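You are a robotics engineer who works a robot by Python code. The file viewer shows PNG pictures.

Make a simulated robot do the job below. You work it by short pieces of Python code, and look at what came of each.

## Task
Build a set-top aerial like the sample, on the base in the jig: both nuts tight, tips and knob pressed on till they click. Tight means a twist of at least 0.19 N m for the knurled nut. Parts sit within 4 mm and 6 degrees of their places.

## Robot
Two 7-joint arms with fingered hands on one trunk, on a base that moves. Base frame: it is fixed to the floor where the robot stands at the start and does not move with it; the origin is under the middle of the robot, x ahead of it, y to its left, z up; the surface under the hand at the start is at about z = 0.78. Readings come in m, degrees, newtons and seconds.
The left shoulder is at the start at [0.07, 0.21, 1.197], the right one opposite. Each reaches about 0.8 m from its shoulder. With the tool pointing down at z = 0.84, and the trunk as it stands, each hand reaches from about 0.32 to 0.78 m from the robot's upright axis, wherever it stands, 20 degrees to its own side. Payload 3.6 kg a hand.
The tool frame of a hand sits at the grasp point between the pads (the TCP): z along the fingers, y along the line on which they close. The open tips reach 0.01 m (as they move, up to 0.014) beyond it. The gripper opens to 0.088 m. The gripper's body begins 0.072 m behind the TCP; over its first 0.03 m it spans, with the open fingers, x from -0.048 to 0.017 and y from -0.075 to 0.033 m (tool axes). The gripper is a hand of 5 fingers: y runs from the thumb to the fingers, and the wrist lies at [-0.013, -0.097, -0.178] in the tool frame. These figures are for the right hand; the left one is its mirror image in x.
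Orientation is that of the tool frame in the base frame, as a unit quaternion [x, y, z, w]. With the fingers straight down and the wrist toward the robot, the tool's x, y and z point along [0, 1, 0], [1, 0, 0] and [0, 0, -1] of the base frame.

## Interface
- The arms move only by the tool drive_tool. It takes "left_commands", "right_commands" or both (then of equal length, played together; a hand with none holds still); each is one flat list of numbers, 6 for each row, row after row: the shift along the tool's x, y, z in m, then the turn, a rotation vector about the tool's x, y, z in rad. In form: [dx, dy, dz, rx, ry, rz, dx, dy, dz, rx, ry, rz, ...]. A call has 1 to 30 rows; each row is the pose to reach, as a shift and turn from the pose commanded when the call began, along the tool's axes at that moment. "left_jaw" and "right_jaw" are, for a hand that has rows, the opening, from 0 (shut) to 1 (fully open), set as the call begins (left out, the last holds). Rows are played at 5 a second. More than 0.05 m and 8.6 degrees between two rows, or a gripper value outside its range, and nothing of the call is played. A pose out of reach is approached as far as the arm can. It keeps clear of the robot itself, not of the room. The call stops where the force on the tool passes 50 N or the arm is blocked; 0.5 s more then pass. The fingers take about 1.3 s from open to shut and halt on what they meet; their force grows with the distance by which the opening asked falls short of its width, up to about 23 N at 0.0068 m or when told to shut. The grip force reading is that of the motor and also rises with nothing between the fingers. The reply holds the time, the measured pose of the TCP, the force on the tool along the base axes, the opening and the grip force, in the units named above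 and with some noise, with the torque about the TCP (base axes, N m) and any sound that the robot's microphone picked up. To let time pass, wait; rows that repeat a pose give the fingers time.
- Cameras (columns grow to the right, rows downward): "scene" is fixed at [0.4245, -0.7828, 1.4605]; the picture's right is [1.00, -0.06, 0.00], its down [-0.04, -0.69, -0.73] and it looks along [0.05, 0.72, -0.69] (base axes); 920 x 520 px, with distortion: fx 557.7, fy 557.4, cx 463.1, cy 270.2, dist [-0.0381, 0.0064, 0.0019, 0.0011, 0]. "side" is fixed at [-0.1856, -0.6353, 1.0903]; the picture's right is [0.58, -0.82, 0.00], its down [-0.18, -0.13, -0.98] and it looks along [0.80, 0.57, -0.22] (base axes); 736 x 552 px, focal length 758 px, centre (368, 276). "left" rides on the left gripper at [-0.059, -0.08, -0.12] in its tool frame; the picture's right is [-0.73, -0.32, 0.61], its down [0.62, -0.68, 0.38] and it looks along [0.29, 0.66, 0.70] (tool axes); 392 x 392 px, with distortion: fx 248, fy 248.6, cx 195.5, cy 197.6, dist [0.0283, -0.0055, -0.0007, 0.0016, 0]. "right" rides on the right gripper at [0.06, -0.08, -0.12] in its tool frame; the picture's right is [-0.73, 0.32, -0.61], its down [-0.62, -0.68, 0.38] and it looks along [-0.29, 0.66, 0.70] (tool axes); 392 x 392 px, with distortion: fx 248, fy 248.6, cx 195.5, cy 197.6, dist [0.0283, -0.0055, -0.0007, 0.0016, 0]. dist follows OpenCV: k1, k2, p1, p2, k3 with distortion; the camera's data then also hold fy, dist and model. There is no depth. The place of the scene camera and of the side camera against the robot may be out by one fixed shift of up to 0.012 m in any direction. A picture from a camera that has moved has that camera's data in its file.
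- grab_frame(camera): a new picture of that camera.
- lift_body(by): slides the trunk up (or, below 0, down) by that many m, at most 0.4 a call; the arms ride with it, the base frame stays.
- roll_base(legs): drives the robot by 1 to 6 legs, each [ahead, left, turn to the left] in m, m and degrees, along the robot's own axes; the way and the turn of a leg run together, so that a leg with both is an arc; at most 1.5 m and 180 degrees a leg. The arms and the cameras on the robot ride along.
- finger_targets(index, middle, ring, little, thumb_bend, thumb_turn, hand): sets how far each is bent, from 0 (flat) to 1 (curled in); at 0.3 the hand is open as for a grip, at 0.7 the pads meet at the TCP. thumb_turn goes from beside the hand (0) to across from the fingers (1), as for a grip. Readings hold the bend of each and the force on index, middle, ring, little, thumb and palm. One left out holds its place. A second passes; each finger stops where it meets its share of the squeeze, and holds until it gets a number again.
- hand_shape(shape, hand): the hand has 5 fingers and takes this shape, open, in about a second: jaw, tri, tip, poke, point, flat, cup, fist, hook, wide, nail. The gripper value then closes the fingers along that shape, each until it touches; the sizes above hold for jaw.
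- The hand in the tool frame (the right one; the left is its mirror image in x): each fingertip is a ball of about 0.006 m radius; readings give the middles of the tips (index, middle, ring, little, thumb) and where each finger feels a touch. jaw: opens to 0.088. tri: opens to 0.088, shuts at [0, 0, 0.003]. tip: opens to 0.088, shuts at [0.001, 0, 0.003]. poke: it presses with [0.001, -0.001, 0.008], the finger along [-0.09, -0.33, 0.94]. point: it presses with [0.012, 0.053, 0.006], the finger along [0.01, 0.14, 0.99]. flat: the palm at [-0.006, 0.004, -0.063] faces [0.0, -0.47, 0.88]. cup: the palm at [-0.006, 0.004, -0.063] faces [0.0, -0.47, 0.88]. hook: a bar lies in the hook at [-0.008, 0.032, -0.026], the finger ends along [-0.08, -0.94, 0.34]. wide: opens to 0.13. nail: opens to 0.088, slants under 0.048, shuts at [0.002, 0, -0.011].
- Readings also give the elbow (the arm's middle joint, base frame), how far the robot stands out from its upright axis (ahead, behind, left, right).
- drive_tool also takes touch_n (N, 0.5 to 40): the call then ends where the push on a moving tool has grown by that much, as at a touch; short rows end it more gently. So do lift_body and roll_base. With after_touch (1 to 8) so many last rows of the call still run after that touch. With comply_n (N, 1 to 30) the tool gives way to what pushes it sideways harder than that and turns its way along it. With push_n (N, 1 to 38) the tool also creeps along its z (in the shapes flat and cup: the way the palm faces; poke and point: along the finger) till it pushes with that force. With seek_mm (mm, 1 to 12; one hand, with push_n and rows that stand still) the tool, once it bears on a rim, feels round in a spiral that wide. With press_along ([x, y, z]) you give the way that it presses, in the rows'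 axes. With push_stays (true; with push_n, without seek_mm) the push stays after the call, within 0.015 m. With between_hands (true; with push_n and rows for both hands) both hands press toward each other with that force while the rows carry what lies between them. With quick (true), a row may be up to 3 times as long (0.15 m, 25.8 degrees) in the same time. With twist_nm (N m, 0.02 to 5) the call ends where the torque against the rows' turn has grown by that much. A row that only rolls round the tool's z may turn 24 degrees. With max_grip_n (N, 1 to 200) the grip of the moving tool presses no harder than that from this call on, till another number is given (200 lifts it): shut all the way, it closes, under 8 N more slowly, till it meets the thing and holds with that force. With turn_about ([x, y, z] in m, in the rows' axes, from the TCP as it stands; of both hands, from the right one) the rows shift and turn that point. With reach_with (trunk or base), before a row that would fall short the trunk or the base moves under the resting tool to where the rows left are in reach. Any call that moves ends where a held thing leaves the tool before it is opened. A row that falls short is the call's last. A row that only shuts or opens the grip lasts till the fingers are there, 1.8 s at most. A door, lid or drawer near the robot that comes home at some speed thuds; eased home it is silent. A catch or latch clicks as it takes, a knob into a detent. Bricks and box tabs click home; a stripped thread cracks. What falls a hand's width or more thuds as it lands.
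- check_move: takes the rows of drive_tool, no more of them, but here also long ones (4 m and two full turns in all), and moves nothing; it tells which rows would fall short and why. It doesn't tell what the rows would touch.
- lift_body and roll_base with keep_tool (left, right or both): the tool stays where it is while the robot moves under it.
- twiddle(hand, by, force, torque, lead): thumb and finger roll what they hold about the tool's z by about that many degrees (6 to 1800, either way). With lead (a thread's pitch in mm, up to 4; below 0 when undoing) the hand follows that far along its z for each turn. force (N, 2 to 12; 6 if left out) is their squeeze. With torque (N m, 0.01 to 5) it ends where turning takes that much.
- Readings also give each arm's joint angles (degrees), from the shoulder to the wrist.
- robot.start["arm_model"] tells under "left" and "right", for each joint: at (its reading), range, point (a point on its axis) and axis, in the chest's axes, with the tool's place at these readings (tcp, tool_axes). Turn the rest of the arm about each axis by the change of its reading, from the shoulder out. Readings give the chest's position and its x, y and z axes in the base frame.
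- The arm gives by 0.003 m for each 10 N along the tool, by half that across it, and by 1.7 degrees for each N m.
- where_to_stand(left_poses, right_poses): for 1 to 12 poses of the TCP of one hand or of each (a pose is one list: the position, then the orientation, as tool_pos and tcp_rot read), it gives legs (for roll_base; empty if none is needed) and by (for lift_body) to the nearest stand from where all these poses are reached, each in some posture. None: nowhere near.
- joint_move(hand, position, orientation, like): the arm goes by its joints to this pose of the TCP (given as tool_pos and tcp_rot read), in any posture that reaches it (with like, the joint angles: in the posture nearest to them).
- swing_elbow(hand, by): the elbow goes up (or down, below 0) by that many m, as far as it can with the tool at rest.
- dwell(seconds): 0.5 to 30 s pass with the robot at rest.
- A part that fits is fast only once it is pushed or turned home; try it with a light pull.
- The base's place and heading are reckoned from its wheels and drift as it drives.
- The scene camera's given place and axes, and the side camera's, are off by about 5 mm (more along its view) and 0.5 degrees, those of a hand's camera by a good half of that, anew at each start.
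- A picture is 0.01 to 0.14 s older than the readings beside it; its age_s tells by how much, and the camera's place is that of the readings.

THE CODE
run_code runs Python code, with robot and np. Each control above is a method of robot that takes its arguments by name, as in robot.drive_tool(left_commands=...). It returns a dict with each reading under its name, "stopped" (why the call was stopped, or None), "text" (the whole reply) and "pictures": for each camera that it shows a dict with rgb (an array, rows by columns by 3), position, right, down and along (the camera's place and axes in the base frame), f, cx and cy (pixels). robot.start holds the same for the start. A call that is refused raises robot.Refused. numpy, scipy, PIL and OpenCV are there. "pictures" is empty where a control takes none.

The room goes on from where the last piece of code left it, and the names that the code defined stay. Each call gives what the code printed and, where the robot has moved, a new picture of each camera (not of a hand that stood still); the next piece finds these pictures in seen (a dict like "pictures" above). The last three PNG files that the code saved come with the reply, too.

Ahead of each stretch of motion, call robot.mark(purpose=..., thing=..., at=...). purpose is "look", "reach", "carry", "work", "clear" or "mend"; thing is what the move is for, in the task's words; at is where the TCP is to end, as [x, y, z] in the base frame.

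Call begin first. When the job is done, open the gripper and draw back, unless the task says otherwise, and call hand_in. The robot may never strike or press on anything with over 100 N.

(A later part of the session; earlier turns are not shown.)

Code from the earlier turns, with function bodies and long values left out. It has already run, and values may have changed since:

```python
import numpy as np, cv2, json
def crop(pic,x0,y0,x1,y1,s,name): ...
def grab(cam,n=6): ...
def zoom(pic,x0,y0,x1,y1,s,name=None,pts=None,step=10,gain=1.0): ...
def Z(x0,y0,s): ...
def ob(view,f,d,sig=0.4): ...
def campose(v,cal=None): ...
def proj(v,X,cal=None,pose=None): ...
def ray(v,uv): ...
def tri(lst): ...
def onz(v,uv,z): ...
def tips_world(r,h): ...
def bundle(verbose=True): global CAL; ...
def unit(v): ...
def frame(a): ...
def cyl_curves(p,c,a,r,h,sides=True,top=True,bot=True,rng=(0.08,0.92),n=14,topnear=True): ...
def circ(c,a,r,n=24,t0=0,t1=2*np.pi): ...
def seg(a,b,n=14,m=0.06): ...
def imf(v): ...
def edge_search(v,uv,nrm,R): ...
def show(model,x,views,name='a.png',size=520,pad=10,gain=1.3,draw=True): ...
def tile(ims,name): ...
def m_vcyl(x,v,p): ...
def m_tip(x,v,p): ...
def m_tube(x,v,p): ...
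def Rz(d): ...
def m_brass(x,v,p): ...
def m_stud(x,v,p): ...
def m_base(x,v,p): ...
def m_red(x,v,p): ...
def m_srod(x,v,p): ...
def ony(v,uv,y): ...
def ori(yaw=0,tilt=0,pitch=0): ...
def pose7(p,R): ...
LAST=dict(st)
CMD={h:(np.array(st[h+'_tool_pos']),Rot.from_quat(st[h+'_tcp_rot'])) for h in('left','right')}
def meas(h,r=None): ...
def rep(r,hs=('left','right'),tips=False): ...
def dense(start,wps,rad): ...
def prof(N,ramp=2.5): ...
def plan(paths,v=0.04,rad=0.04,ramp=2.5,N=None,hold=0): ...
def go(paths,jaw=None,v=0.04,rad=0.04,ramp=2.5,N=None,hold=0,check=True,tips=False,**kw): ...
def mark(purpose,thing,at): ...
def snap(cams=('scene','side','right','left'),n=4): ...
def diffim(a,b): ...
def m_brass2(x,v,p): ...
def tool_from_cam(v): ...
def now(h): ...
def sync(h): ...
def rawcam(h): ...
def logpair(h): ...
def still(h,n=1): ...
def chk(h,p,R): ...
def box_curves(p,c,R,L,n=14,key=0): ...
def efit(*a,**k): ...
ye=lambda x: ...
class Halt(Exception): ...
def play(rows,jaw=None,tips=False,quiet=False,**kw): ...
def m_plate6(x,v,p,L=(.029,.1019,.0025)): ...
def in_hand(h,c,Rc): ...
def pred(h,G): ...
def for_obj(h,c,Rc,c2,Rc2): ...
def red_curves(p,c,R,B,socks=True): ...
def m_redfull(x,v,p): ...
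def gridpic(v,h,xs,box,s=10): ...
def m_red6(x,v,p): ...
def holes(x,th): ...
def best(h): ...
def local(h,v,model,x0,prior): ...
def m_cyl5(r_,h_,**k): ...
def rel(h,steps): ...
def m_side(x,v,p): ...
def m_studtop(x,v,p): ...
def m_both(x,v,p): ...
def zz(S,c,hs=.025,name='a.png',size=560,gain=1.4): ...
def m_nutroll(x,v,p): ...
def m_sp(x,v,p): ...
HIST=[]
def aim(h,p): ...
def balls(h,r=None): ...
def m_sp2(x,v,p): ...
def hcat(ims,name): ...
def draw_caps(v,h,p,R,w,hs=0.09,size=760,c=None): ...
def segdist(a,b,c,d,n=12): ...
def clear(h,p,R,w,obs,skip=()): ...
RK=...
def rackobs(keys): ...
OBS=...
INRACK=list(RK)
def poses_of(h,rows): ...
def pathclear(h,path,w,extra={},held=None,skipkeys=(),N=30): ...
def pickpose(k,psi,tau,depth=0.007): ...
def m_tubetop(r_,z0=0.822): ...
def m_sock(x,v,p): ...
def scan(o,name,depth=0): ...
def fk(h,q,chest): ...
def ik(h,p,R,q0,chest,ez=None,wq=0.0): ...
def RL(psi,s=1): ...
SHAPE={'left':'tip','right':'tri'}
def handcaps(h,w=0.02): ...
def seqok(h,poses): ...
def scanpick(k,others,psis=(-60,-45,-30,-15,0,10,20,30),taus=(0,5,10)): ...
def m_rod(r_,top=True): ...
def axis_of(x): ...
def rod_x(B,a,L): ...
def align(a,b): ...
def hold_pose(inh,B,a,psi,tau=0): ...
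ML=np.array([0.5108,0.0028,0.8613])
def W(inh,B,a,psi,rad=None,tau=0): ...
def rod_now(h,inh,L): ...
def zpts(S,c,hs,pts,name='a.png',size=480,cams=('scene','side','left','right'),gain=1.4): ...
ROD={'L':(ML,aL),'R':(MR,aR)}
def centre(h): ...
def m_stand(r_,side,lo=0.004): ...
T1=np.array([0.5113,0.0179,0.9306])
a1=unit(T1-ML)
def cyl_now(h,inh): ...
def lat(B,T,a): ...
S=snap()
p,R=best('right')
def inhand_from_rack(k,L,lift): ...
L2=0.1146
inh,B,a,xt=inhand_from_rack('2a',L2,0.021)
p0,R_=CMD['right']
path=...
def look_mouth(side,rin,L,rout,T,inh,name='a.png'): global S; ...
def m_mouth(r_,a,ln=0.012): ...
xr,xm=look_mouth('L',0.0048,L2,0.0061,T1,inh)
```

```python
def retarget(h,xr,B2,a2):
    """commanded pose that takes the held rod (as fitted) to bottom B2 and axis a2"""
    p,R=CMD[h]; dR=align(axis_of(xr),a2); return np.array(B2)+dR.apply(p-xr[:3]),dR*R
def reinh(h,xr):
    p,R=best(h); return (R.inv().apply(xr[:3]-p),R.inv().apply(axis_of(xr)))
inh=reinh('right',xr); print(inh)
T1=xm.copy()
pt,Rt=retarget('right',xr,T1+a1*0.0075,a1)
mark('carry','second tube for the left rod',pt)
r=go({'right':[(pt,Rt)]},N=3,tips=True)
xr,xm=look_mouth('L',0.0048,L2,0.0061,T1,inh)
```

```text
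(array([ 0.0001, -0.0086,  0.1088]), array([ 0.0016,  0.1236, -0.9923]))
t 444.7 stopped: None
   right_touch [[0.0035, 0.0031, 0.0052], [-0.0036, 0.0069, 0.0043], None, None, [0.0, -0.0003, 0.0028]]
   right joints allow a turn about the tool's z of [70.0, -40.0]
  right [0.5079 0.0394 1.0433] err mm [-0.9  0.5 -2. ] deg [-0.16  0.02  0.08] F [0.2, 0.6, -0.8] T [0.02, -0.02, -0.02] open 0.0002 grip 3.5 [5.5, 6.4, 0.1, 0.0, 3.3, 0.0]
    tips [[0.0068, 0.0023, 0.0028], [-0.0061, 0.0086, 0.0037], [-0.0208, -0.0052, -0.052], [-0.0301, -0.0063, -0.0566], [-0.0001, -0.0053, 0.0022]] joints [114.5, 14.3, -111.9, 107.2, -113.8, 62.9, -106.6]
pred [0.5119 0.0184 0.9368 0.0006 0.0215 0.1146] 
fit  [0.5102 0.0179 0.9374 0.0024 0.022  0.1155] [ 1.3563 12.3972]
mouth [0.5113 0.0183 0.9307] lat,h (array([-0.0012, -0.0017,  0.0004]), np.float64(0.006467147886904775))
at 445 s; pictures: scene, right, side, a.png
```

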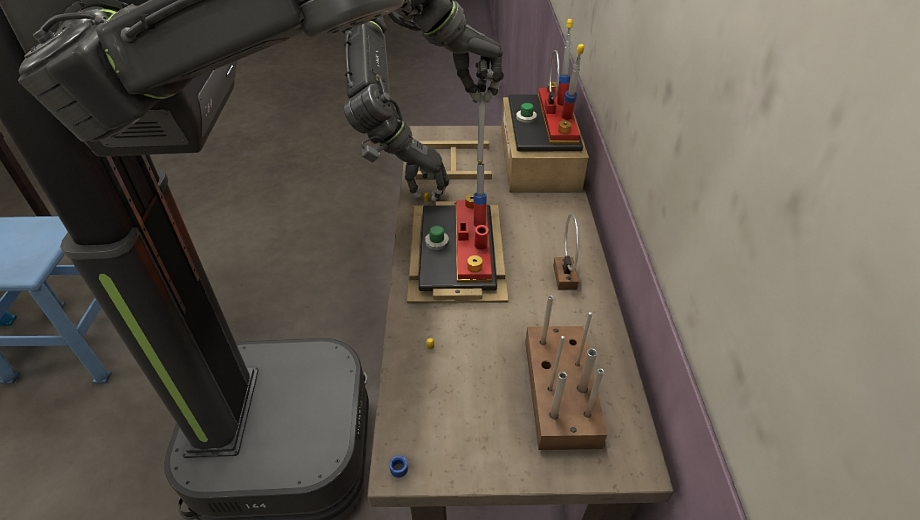

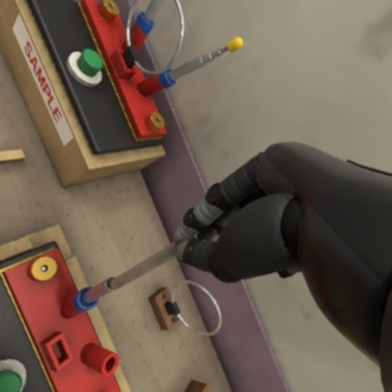

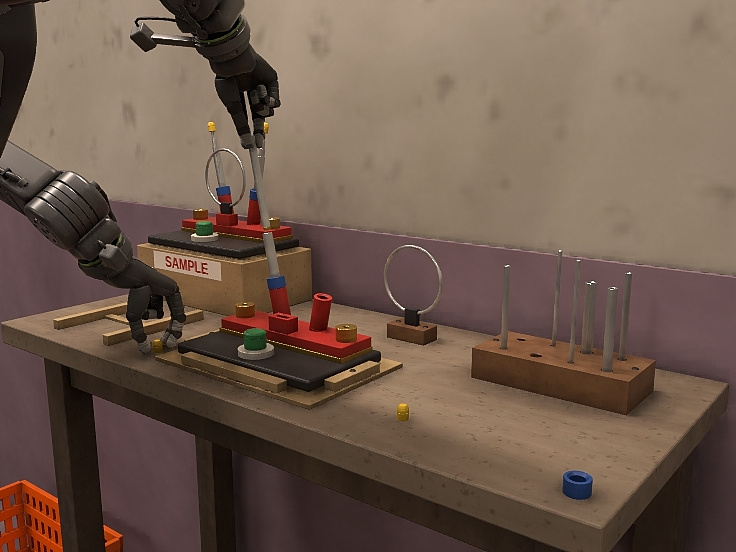

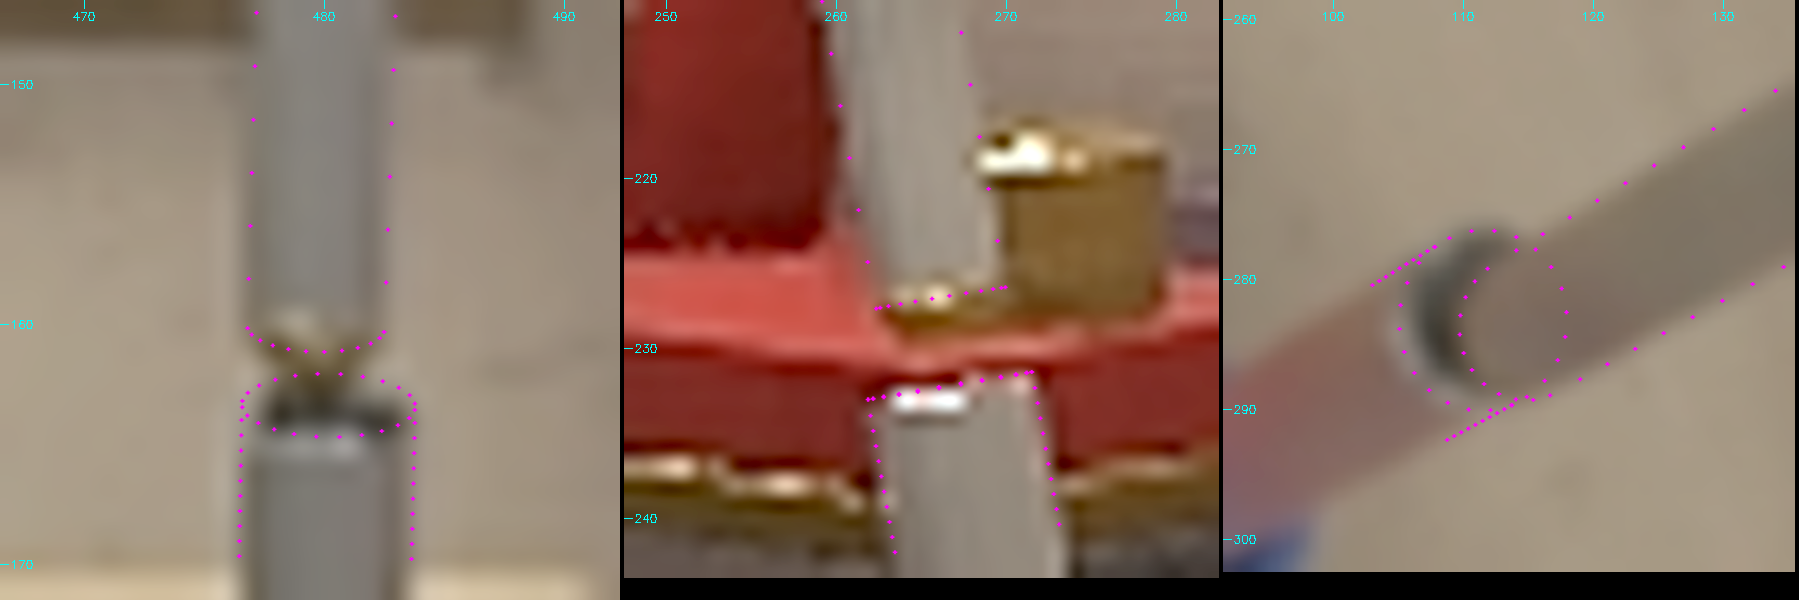

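```python
c_=np.array([0.0009,0.0012,-0.0003])
r=play(rel('right',[c_-a1*d for d in (0.0005,0.003,0.006,0.010,0.015,0.020)]),touch_n=2,tips=True)
S=snap(); HIST.append(S); V=[S['scene'],S['side'],S['right']]
x0r=rod_now('right',inh,L2); print(x0r,lat(x0r[:3],T1,a1))
zpts(S,T1+a1*0.04,0.07,None,cams=('scene','side','right'),size=620)
```

```text
t 446.4 stopped: None
   right_touch [[0.0043, 0.0038, 0.0052], [-0.0039, 0.0071, 0.0036], None, None, [-0.0004, -0.0001, 0.0034]]
   right joints allow a turn about the tool's z of [70.0, -40.0]
  right [0.5092 0.0369 1.0245] err mm [-0.4  1.1 -0.9] deg [-0.17  0.02  0.18] F [-0.1, -0.1, 0.0] T [0.01, -0.02, -0.02] open 0.0002 grip 4.0 [5.5, 6.5, 0.0, 0.0, 3.1, 0.0]
    tips [[0.0068, 0.0023, 0.0028], [-0.0061, 0.0086, 0.0037], [-0.0208, -0.0052, -0.052], [-0.0301, -0.0063, -0.0566], [-0.0001, -0.0053, 0.0022]] joints [112.6, 14.2, -113.3, 107.5, -116.8, 62.2, -104.9]
[0.5123 0.0158 0.9173 0.0007 0.0215 0.1146] (array([ 0.0014,  0.001 , -0.0002]), np.float64(-0.013786062140960622))
at 446 s; pictures: scene, right, side, a.png
```

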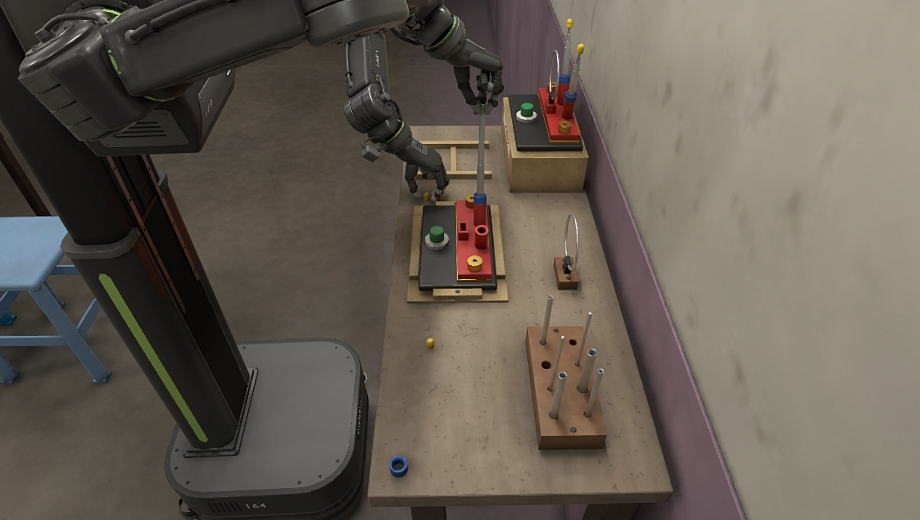

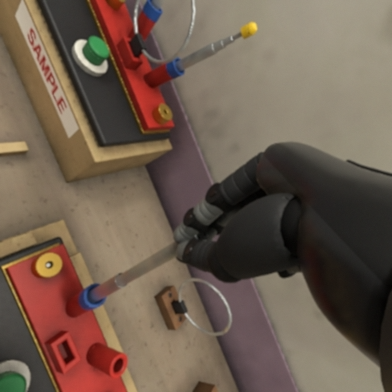

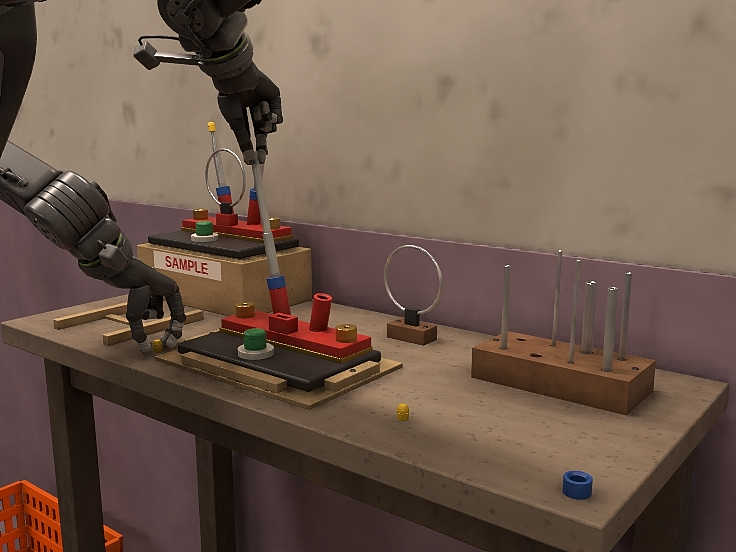

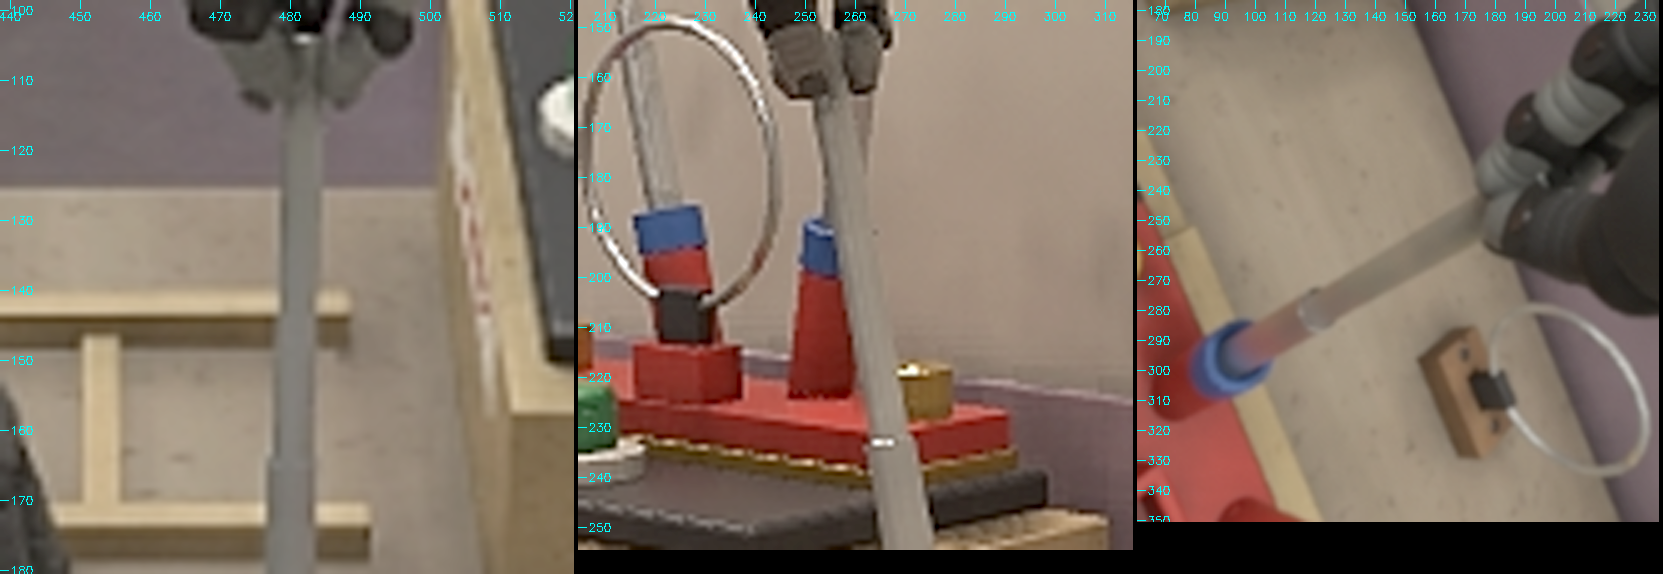

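```python
c_=np.array([-0.0012,-0.0005,0])
mark('carry','second tube for the left rod',CMD['right'][0]-a1*0.088)
ds=list(np.arange(0.005,0.0801,0.005))+[0.083,0.086,0.088,0.090,0.092,0.092]
r=play(rel('right',[c_*min(1,d/0.03)-a1*d for d in ds]),touch_n=2.5,tips=True)
S=snap(); HIST.append(S)
x0r=rod_now('right',inh,L2); print(x0r,lat(x0r[:3],T1,a1),'top over T1',lat(x0r[:3],T1,a1)[1]+L2)
zpts(S,T1+a1*0.005,0.03,None,cams=('scene','side','right'),size=620)
```

```text
t 451.2 stopped: stopped in row 21 (right hand): the force on the tool changed by as much as was asked; the commanded pose now lies on the row's line, as far along as the tool got
   right_touch [[0.0045, 0.0028, 0.0054], [-0.0035, 0.0071, 0.0037], None, None, [-0.0008, 0.0004, 0.0022]]
   right joints allow a turn about the tool's z of [80.0, -40.0]
   stopped in row 21 (right hand) the force on the tool changed by as much as was asked; the commanded pose now lies on the row's line, as far along as the tool got
  right [0.5088 0.0177 0.9396] err mm [1.1 1.9 4.1] deg [-0.06 -0.04  0.09] F [0.5, -0.2, 0.5] T [0.0, -0.02, -0.02] open 0.0002 grip 4.5 [5.7, 7.1, 0.0, 0.0, 3.0, 0.1]
    tips [[0.0068, 0.0023, 0.0028], [-0.0061, 0.0086, 0.0037], [-0.0208, -0.0052, -0.052], [-0.0301, -0.0063, -0.0566], [-0.0001, -0.0053, 0.0022]] joints [103.2, 15.1, -119.5, 108.1, -131.0, 59.8, -97.7]
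[ 0.5118 -0.0031  0.8328  0.0006  0.0215  0.1146] (array([ 0.0015,  0.0005, -0.0001]), np.float64(-0.10036026729963286)) top over T1 0.01423973270036713
at 451 s; pictures: scene, right, side, a.png
```

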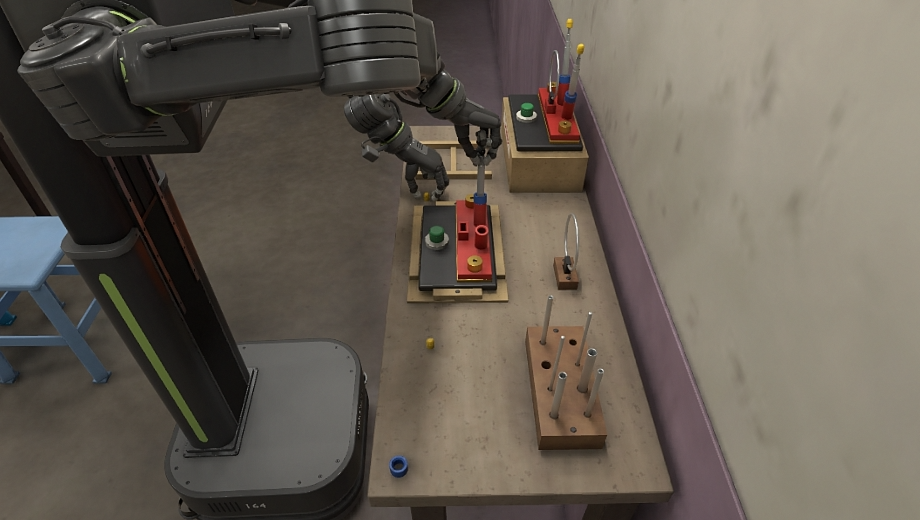

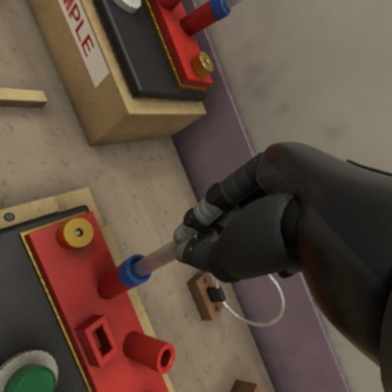

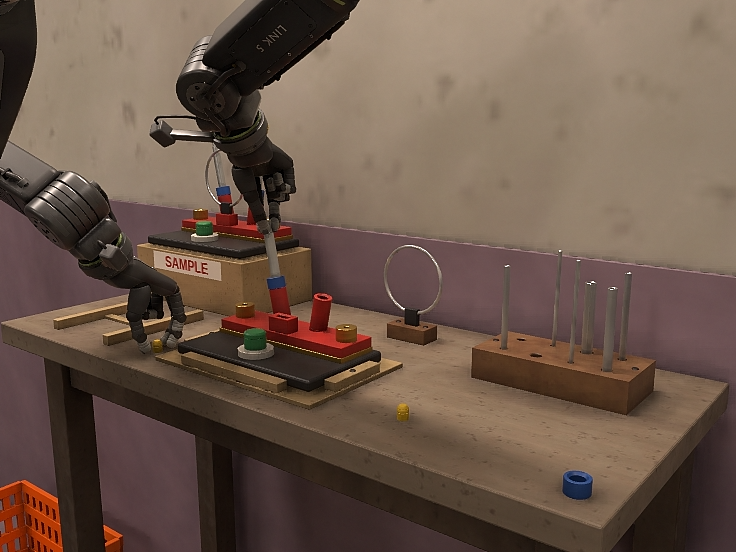

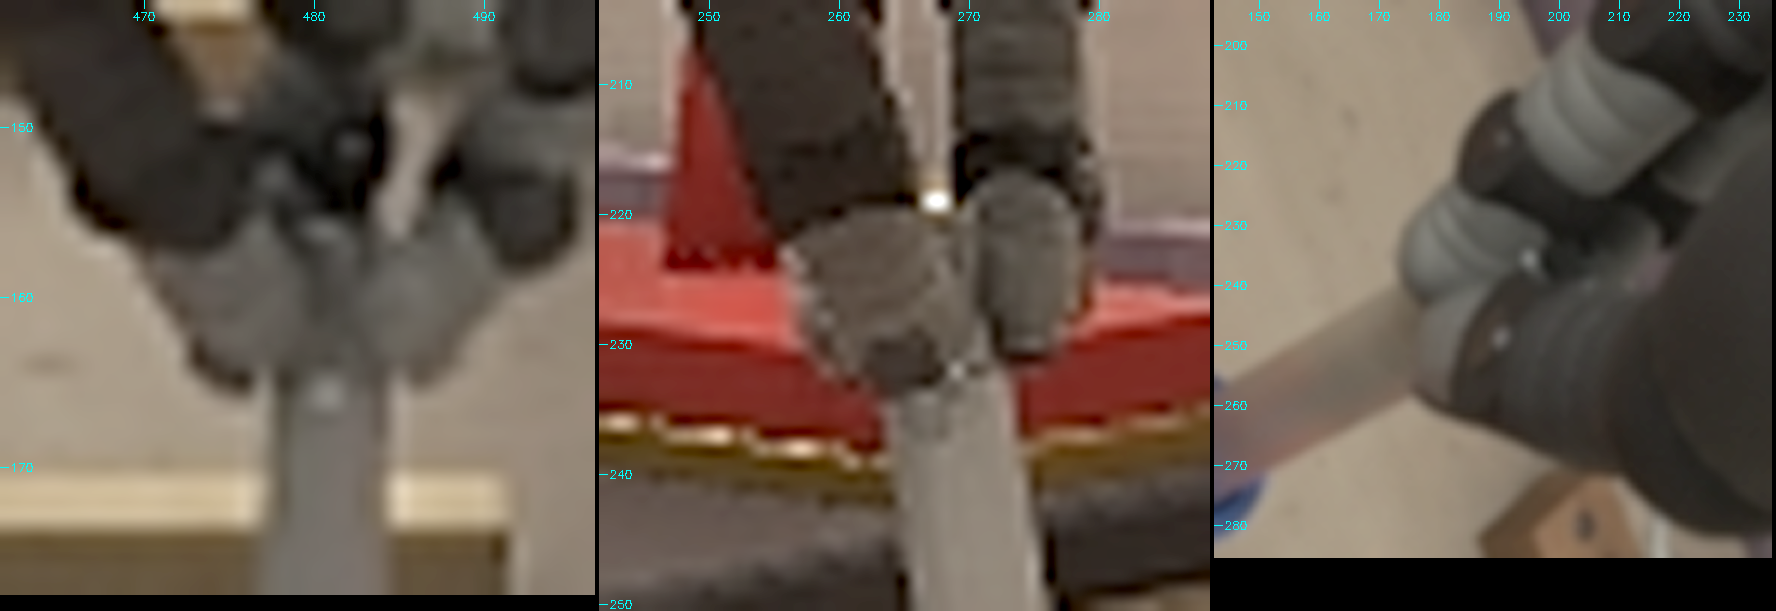

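```python
OBS['rodL']=(tuple(ML),tuple(T1+a1*0.013),0.0062)
k='3a'; pk,Rk=pickpose(k,15,0); hov=pk+[0,0,0.026]
p0,R_=CMD['right']
path=[(p0+a1*0.04,R_,0.025),(np.array([0.565,-0.235,0.98]),ori(16,2),0.05),(hov,Rk)]
pathclear('right',path,0.022); print(seqok('right',[q[:2] for q in path]+[(pk,Rk),(pk+[0,0,0.05],Rk)]))
mark('clear','second tube for the left rod',p0+a1*0.03)
r=play(still('right',3),jaw={'right':0.024},tips=True)
mark('reach','third tube for the left rod',hov)
r=go({'right':path},v=0.035,tips=True)
r=robot.hand_shape(shape='tip',hand='right'); rep(r,['right'],True); SHAPE['right']='tip'
S=snap(); HIST.append(S)
x0=[*RK[k][:3],*RK[k][:2]]
xt=efit(m_tubetop(RK[k][3]),x0,[S['right'],S['side'],S['scene']],prior=[.002,.002,.001,.002,.002]); print(xt,'TCP',best('right')[0])
show(m_tubetop(RK[k][3]),xt,[S['scene'],S['side'],S['right']],'a.png',pad=24,size=600)
zpts(S,T1-a1*0.02,0.06,None,cams=('scene','side'),size=700,name='b.png')
```

```text
clear mm [(np.float64(2.6), 0, 'rodL', 0), (np.float64(15.8), 3, '3a', 29), (np.float64(109.9), 6, 'ring3', 15), (np.float64(110.0), 6, 'ring2', 14)]
(True, 'every row is in reach')
t 452.9 stopped: None
   left_mean force [0.04, -0.06, 0.0]
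   right_mean force [-0.12, 0.11, 0.09]
   right joints allow a turn about the tool's z of [80.0, -40.0]
  right [0.5087 0.0173 0.9398] err mm [-0.1 -0.4  0.2] deg [0. 0. 0.] F [0.7, 0.8, -0.2] T [0.01, -0.02, -0.01] open 0.0242 grip 0.0 [0.1, 0.1, 0.1, 0.0, 0.1, 0.1]
    tips [[0.0067, 0.0182, 0.0025], [-0.0069, 0.0173, 0.0035], [-0.021, -0.0065, -0.0468], [-0.0312, -0.0077, -0.0522], [0.0006, -0.0173, 0.002]] joints [103.3, 15.2, -119.6, 108.1, -131.0, 59.8, -97.7]
t 456.6 stopped: None
   right joints allow a turn about the tool's z of [110.0, -10.0]
  right [ 0.581  -0.2761  0.9369] err mm [0.4 1.2 3.3] deg [-0.07 -0.09 -0.3 ] F [0.0, -0.4, -0.3] T [0.01, 0.01, 0.02] open 0.0242 grip 0.1 [0.1, 0.0, 0.1, 0.0, 0.1, 0.1]
    tips [[0.0067, 0.0182, 0.0025], [-0.0069, 0.0173, 0.0035], [-0.021, -0.0065, -0.0468], [-0.0312, -0.0077, -0.0522], [0.0006, -0.0173, 0.002]] joints [104.4, 56.7, -124.8, 97.8, -109.8, 34.4, -140.4]
t 457.5 stopped: None
  right [ 0.5809 -0.276   0.9369] err mm [0.3 1.3 3.3] deg [-0.07 -0.09 -0.3 ] F [-0.1, -0.2, -0.6] T [-0.01, -0.03, 0.0] open 0.0791 grip 0.0 [0.0, 0.0, 0.0, 0.1, 0.1, 0.0]
    tips [[0.0009, 0.0456, 0.0027], [-0.0082, -0.0028, -0.0376], [-0.021, -0.0065, -0.0468], [-0.0312, -0.0077, -0.0522], [0.0001, -0.049, 0.0027]] joints [104.4, 56.7, -124.8, 97.9, -109.8, 34.4, -140.4]
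[ 0.5796 -0.2775  0.9094  0.5799 -0.2777] TCP [ 0.5807 -0.2765  0.9366]
at 459 s; pictures: scene, right, side, a.png, b.png
```

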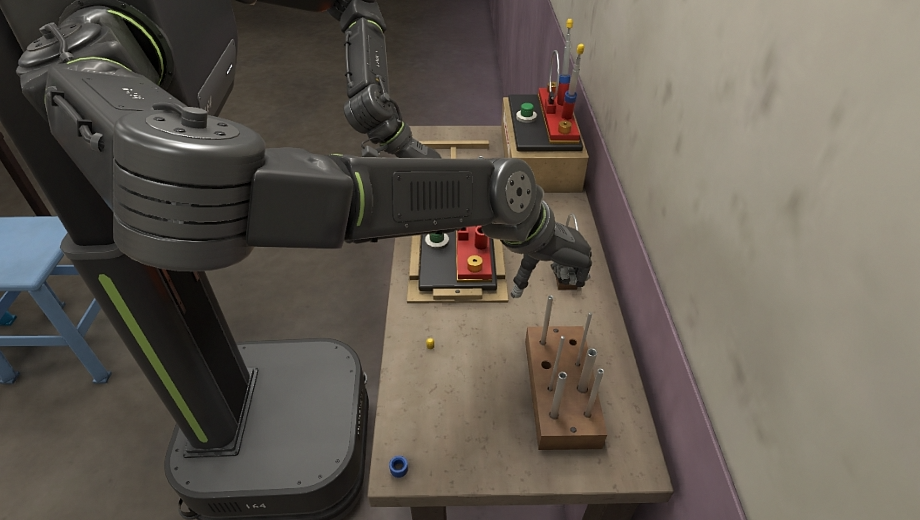

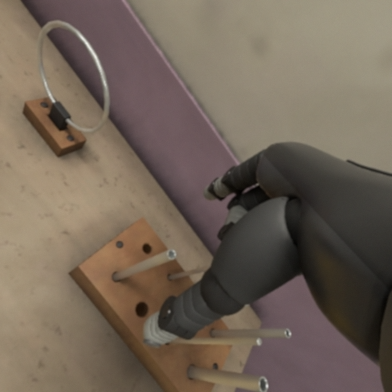

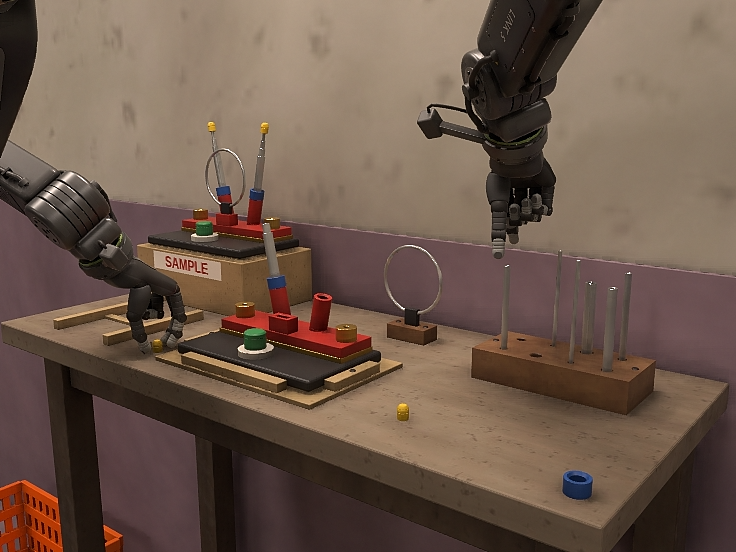

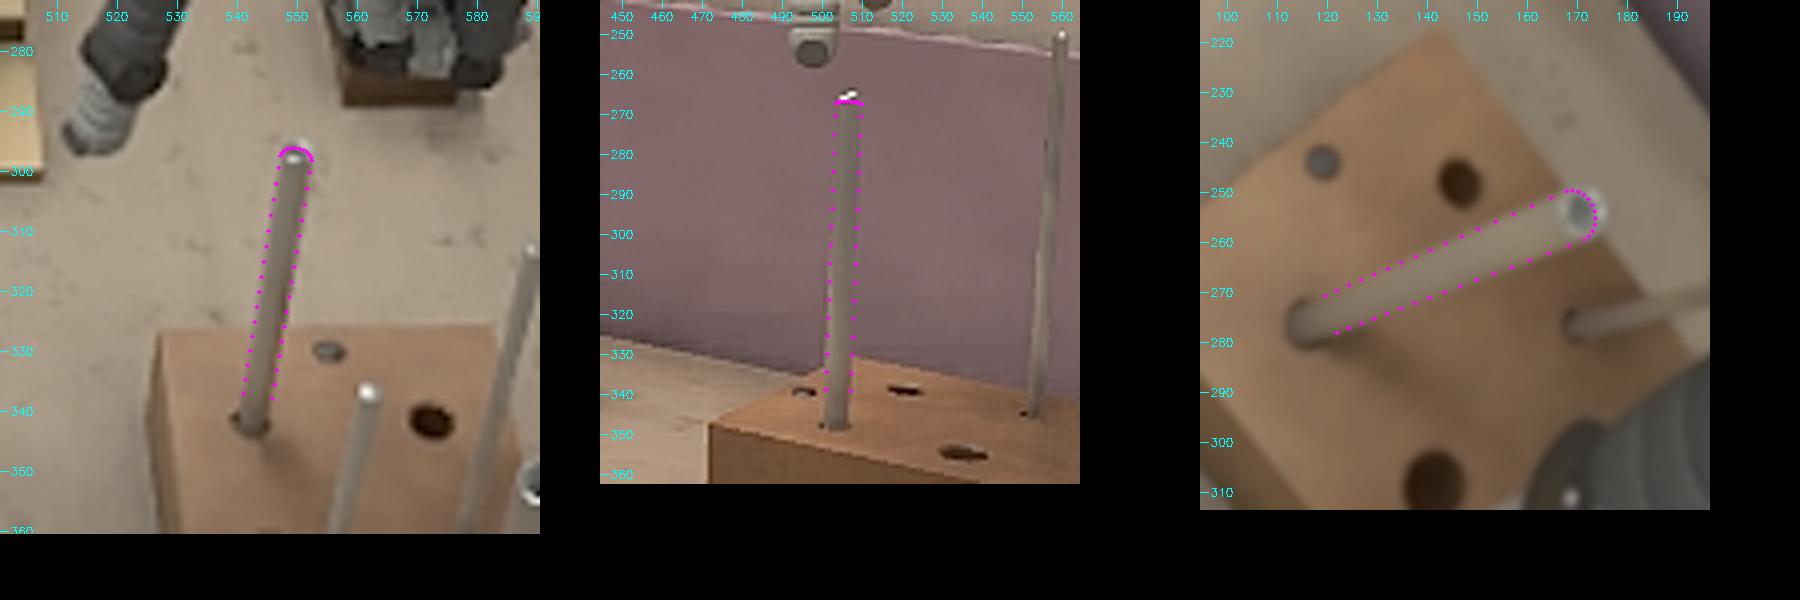

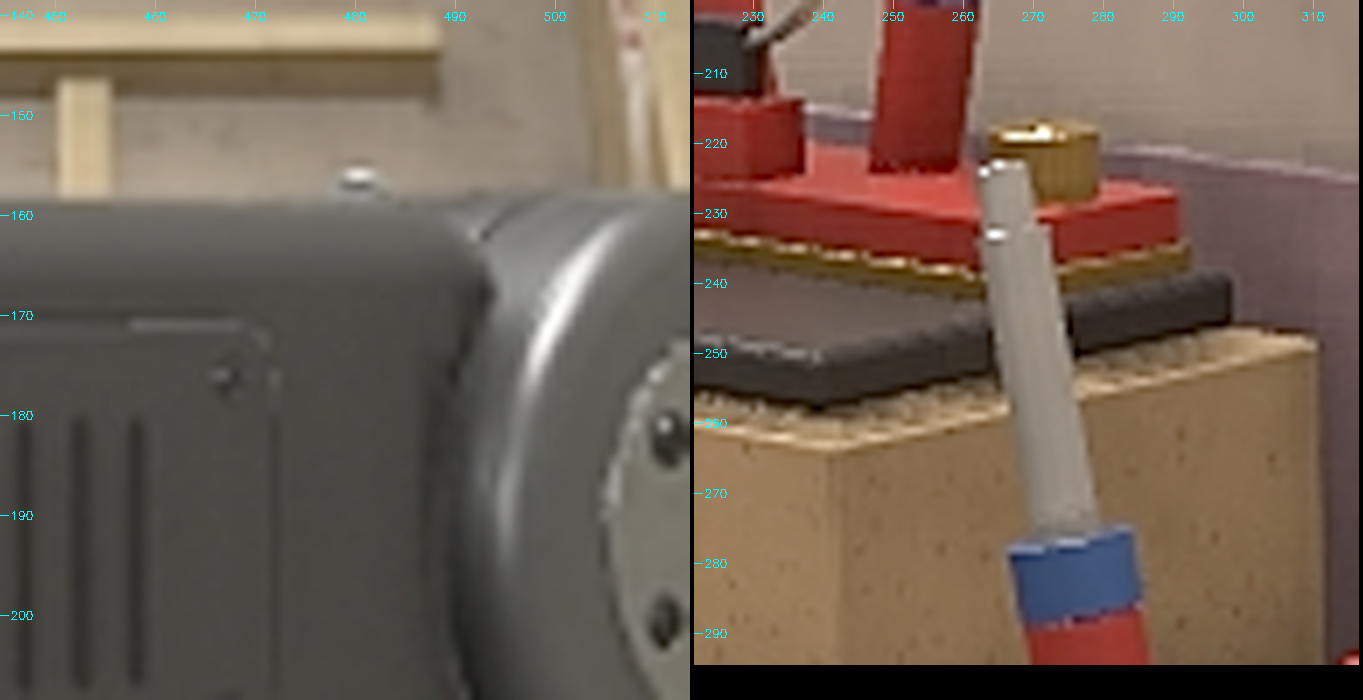

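```python
tg=np.array([0.5800,-0.2775,0.9076]); d=tg-best('right')[0]; print(d)
mark('reach','third tube for the left rod',tg)
r=play(rel('right',[d*f for f in (0,0.03,0.1,0.25,0.5,0.75,0.93,1.0)]),jaw={'right':0.013},tips=True)
def pinch_check(k,name='a.png'):
    global S
    S=snap(['scene','side','right']); HIST.append(S)
    x0=[*RK[k][:3],*RK[k][:2]]; m=m_tubetop(RK[k][3])
    xt=efit(m,x0,[S['right'],S['side'],S['scene']],prior=[.002,.002,.0003,.002,.002])
    x1=efit(m,x0,[S['right']],prior=[.002,.002,.0001,.002,.002])
    for nm,x,(p,R) in(('all',xt,best('right')),('hand cam',x1,now('right'))):
        print(nm,x[:3],'top in tool mm',(R.inv().apply(x[:3]-p)*1000).round(1))
    p,R=best('right'); T=p+R.apply(np.array(LAST['right_fingertips'])[[0,4]])
    zpts(S,xt[:3]-[0,0,0.005],0.022,lambda v,p:m(xt,v,p)+[T],cams=('scene','side','right'),size=620,name=name)
    return xt
xt=pinch_check('3a')
```

```text
[-0.0007 -0.001  -0.029 ]
t 464.5 stopped: None
   right joints allow a turn about the tool's z of [120.0, 0.0]
  right [ 0.5786 -0.2781  0.9064] err mm [-1.3  0.1  1.8] deg [-0.16 -0.02 -0.3 ] F [-0.1, 0.1, 0.4] T [0.01, -0.02, 0.0] open 0.0144 grip 0.1 [0.0, 0.0, 0.0, 0.0, 0.1, 0.1]
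    tips [[0.001, 0.0116, 0.0026], [-0.007, -0.0029, -0.04], [-0.0206, -0.0062, -0.0452], [-0.0299, -0.0075, -0.0518], [-0.0005, -0.0138, 0.0024]] joints [100.1, 55.9, -124.8, 96.3, -114.3, 31.4, -137.4]
all [ 0.5801 -0.2767  0.9103] top in tool mm [ 1.   1.3 -4.1]
hand cam [ 0.579  -0.2761  0.9116] top in tool mm [ 1.9 -0.2 -5.6]
at 465 s; pictures: scene, right, side, a.png
```

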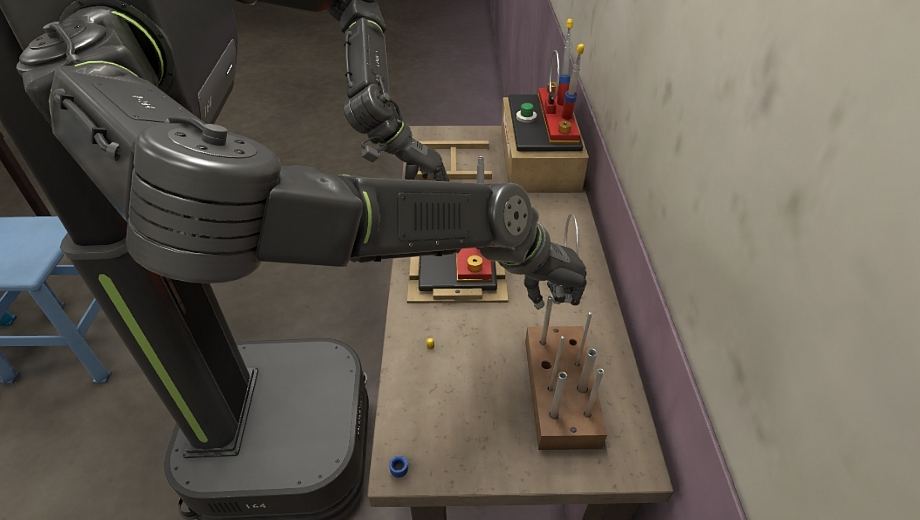

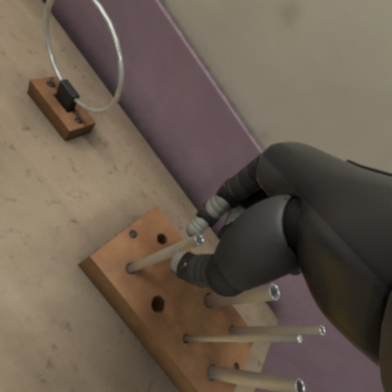

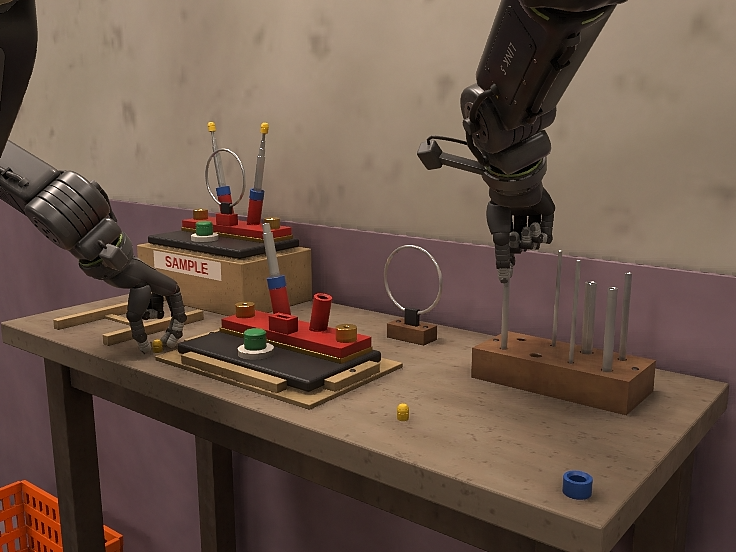

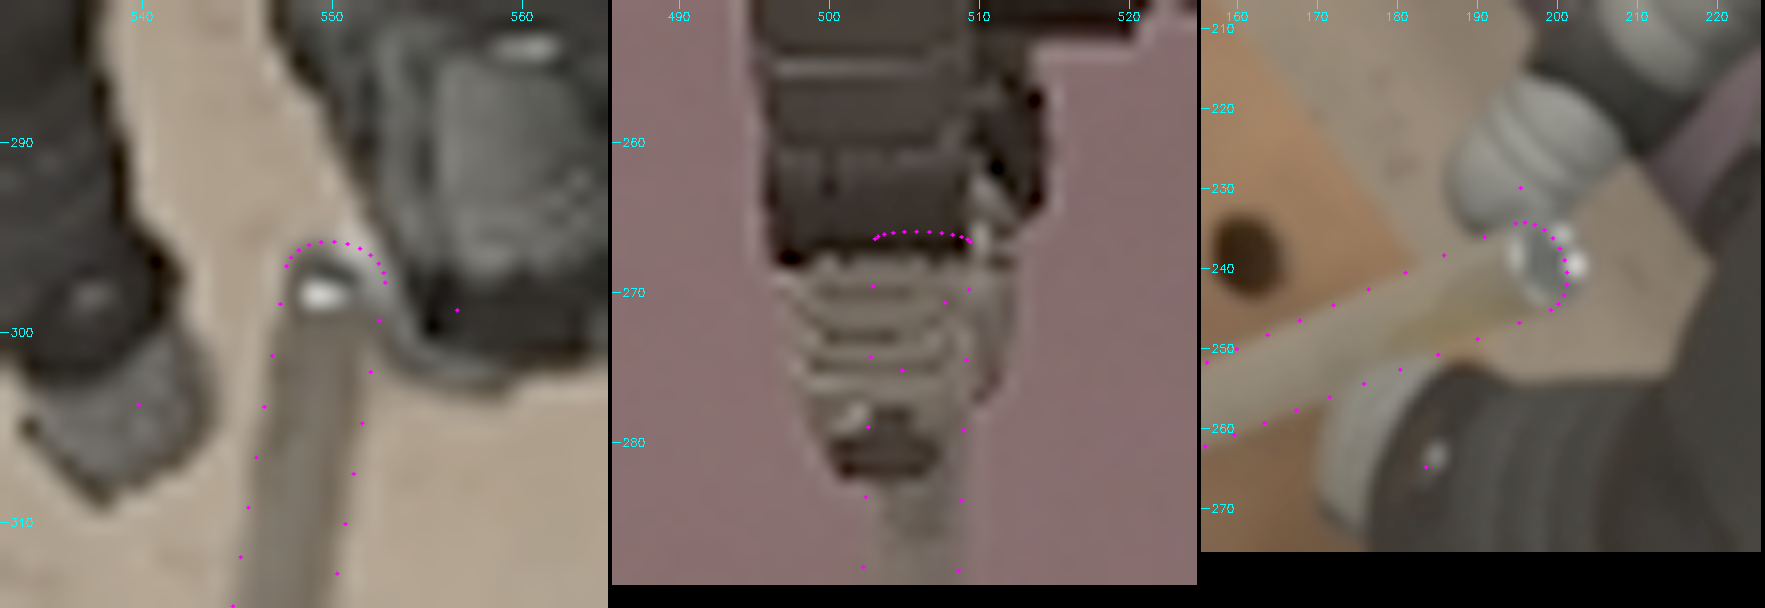

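```python
r=play(still('right',5),jaw={'right':0.0},max_grip_n=3.5,tips=True)
if LAST['right_finger forces'][0]>1 and LAST['right_finger forces'][4]>1:
    mark('carry','third tube for the left rod',[0.579,-0.278,0.93])
    r=play(rel('right',[[0,0,d] for d in (0.003,0.009,0.016,0.022)]),tips=True)
S=snap(); HIST.append(S)
zpts(S,best('right')[0],0.022,None,cams=('scene','side','right'),size=620)
```

```text
t 466.3 stopped: None
   left_mean force [-0.21, 0.07, 0.13]
   right_mean force [-0.04, 0.09, -0.01]
   right_touch [[-0.0002, 0.0017, 0.004], None, None, None, [-0.0004, -0.0041, 0.0023]]
   right joints allow a turn about the tool's z of [120.0, 0.0]
  right [ 0.5789 -0.2785  0.9066] err mm [-1.  -0.3  2. ] deg [-0.07 -0.09 -0.3 ] F [0.0, 0.1, 0.0] T [0.0, 0.0, -0.03] open 0.0027 grip 3.0 [2.9, 0.1, 0.1, 0.0, 2.6, 0.0]
    tips [[0.001, 0.0056, 0.0042], [-0.0073, -0.0037, -0.0434], [-0.0211, -0.0038, -0.0506], [-0.031, -0.0057, -0.0563], [0.0002, -0.0086, 0.0024]] joints [100.1, 55.9, -124.8, 96.2, -114.2, 31.3, -137.5]
t 467.7 stopped: None
   right_touch [[0.0003, 0.0019, 0.0036], None, None, None, [-0.0001, -0.004, 0.002]]
   right joints allow a turn about the tool's z of [110.0, -10.0]
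  right [ 0.5781 -0.279   0.9284] err mm [-1.8 -0.8  1.8] deg [ 0.02 -0.16 -0.3 ] F [0.0, 0.2, 0.6] T [0.0, 0.02, -0.01] open 0.0025 grip 3.5 [2.7, 0.1, 0.1, 0.0, 2.6, 0.1]
    tips [[0.001, 0.0056, 0.0042], [-0.0073, -0.0037, -0.0434], [-0.0211, -0.0038, -0.0506], [-0.031, -0.0057, -0.0563], [0.0002, -0.0086, 0.0024]] joints [103.0, 57.0, -124.2, 97.7, -111.0, 33.9, -140.1]
at 468 s; pictures: scene, right, side, a.png
```

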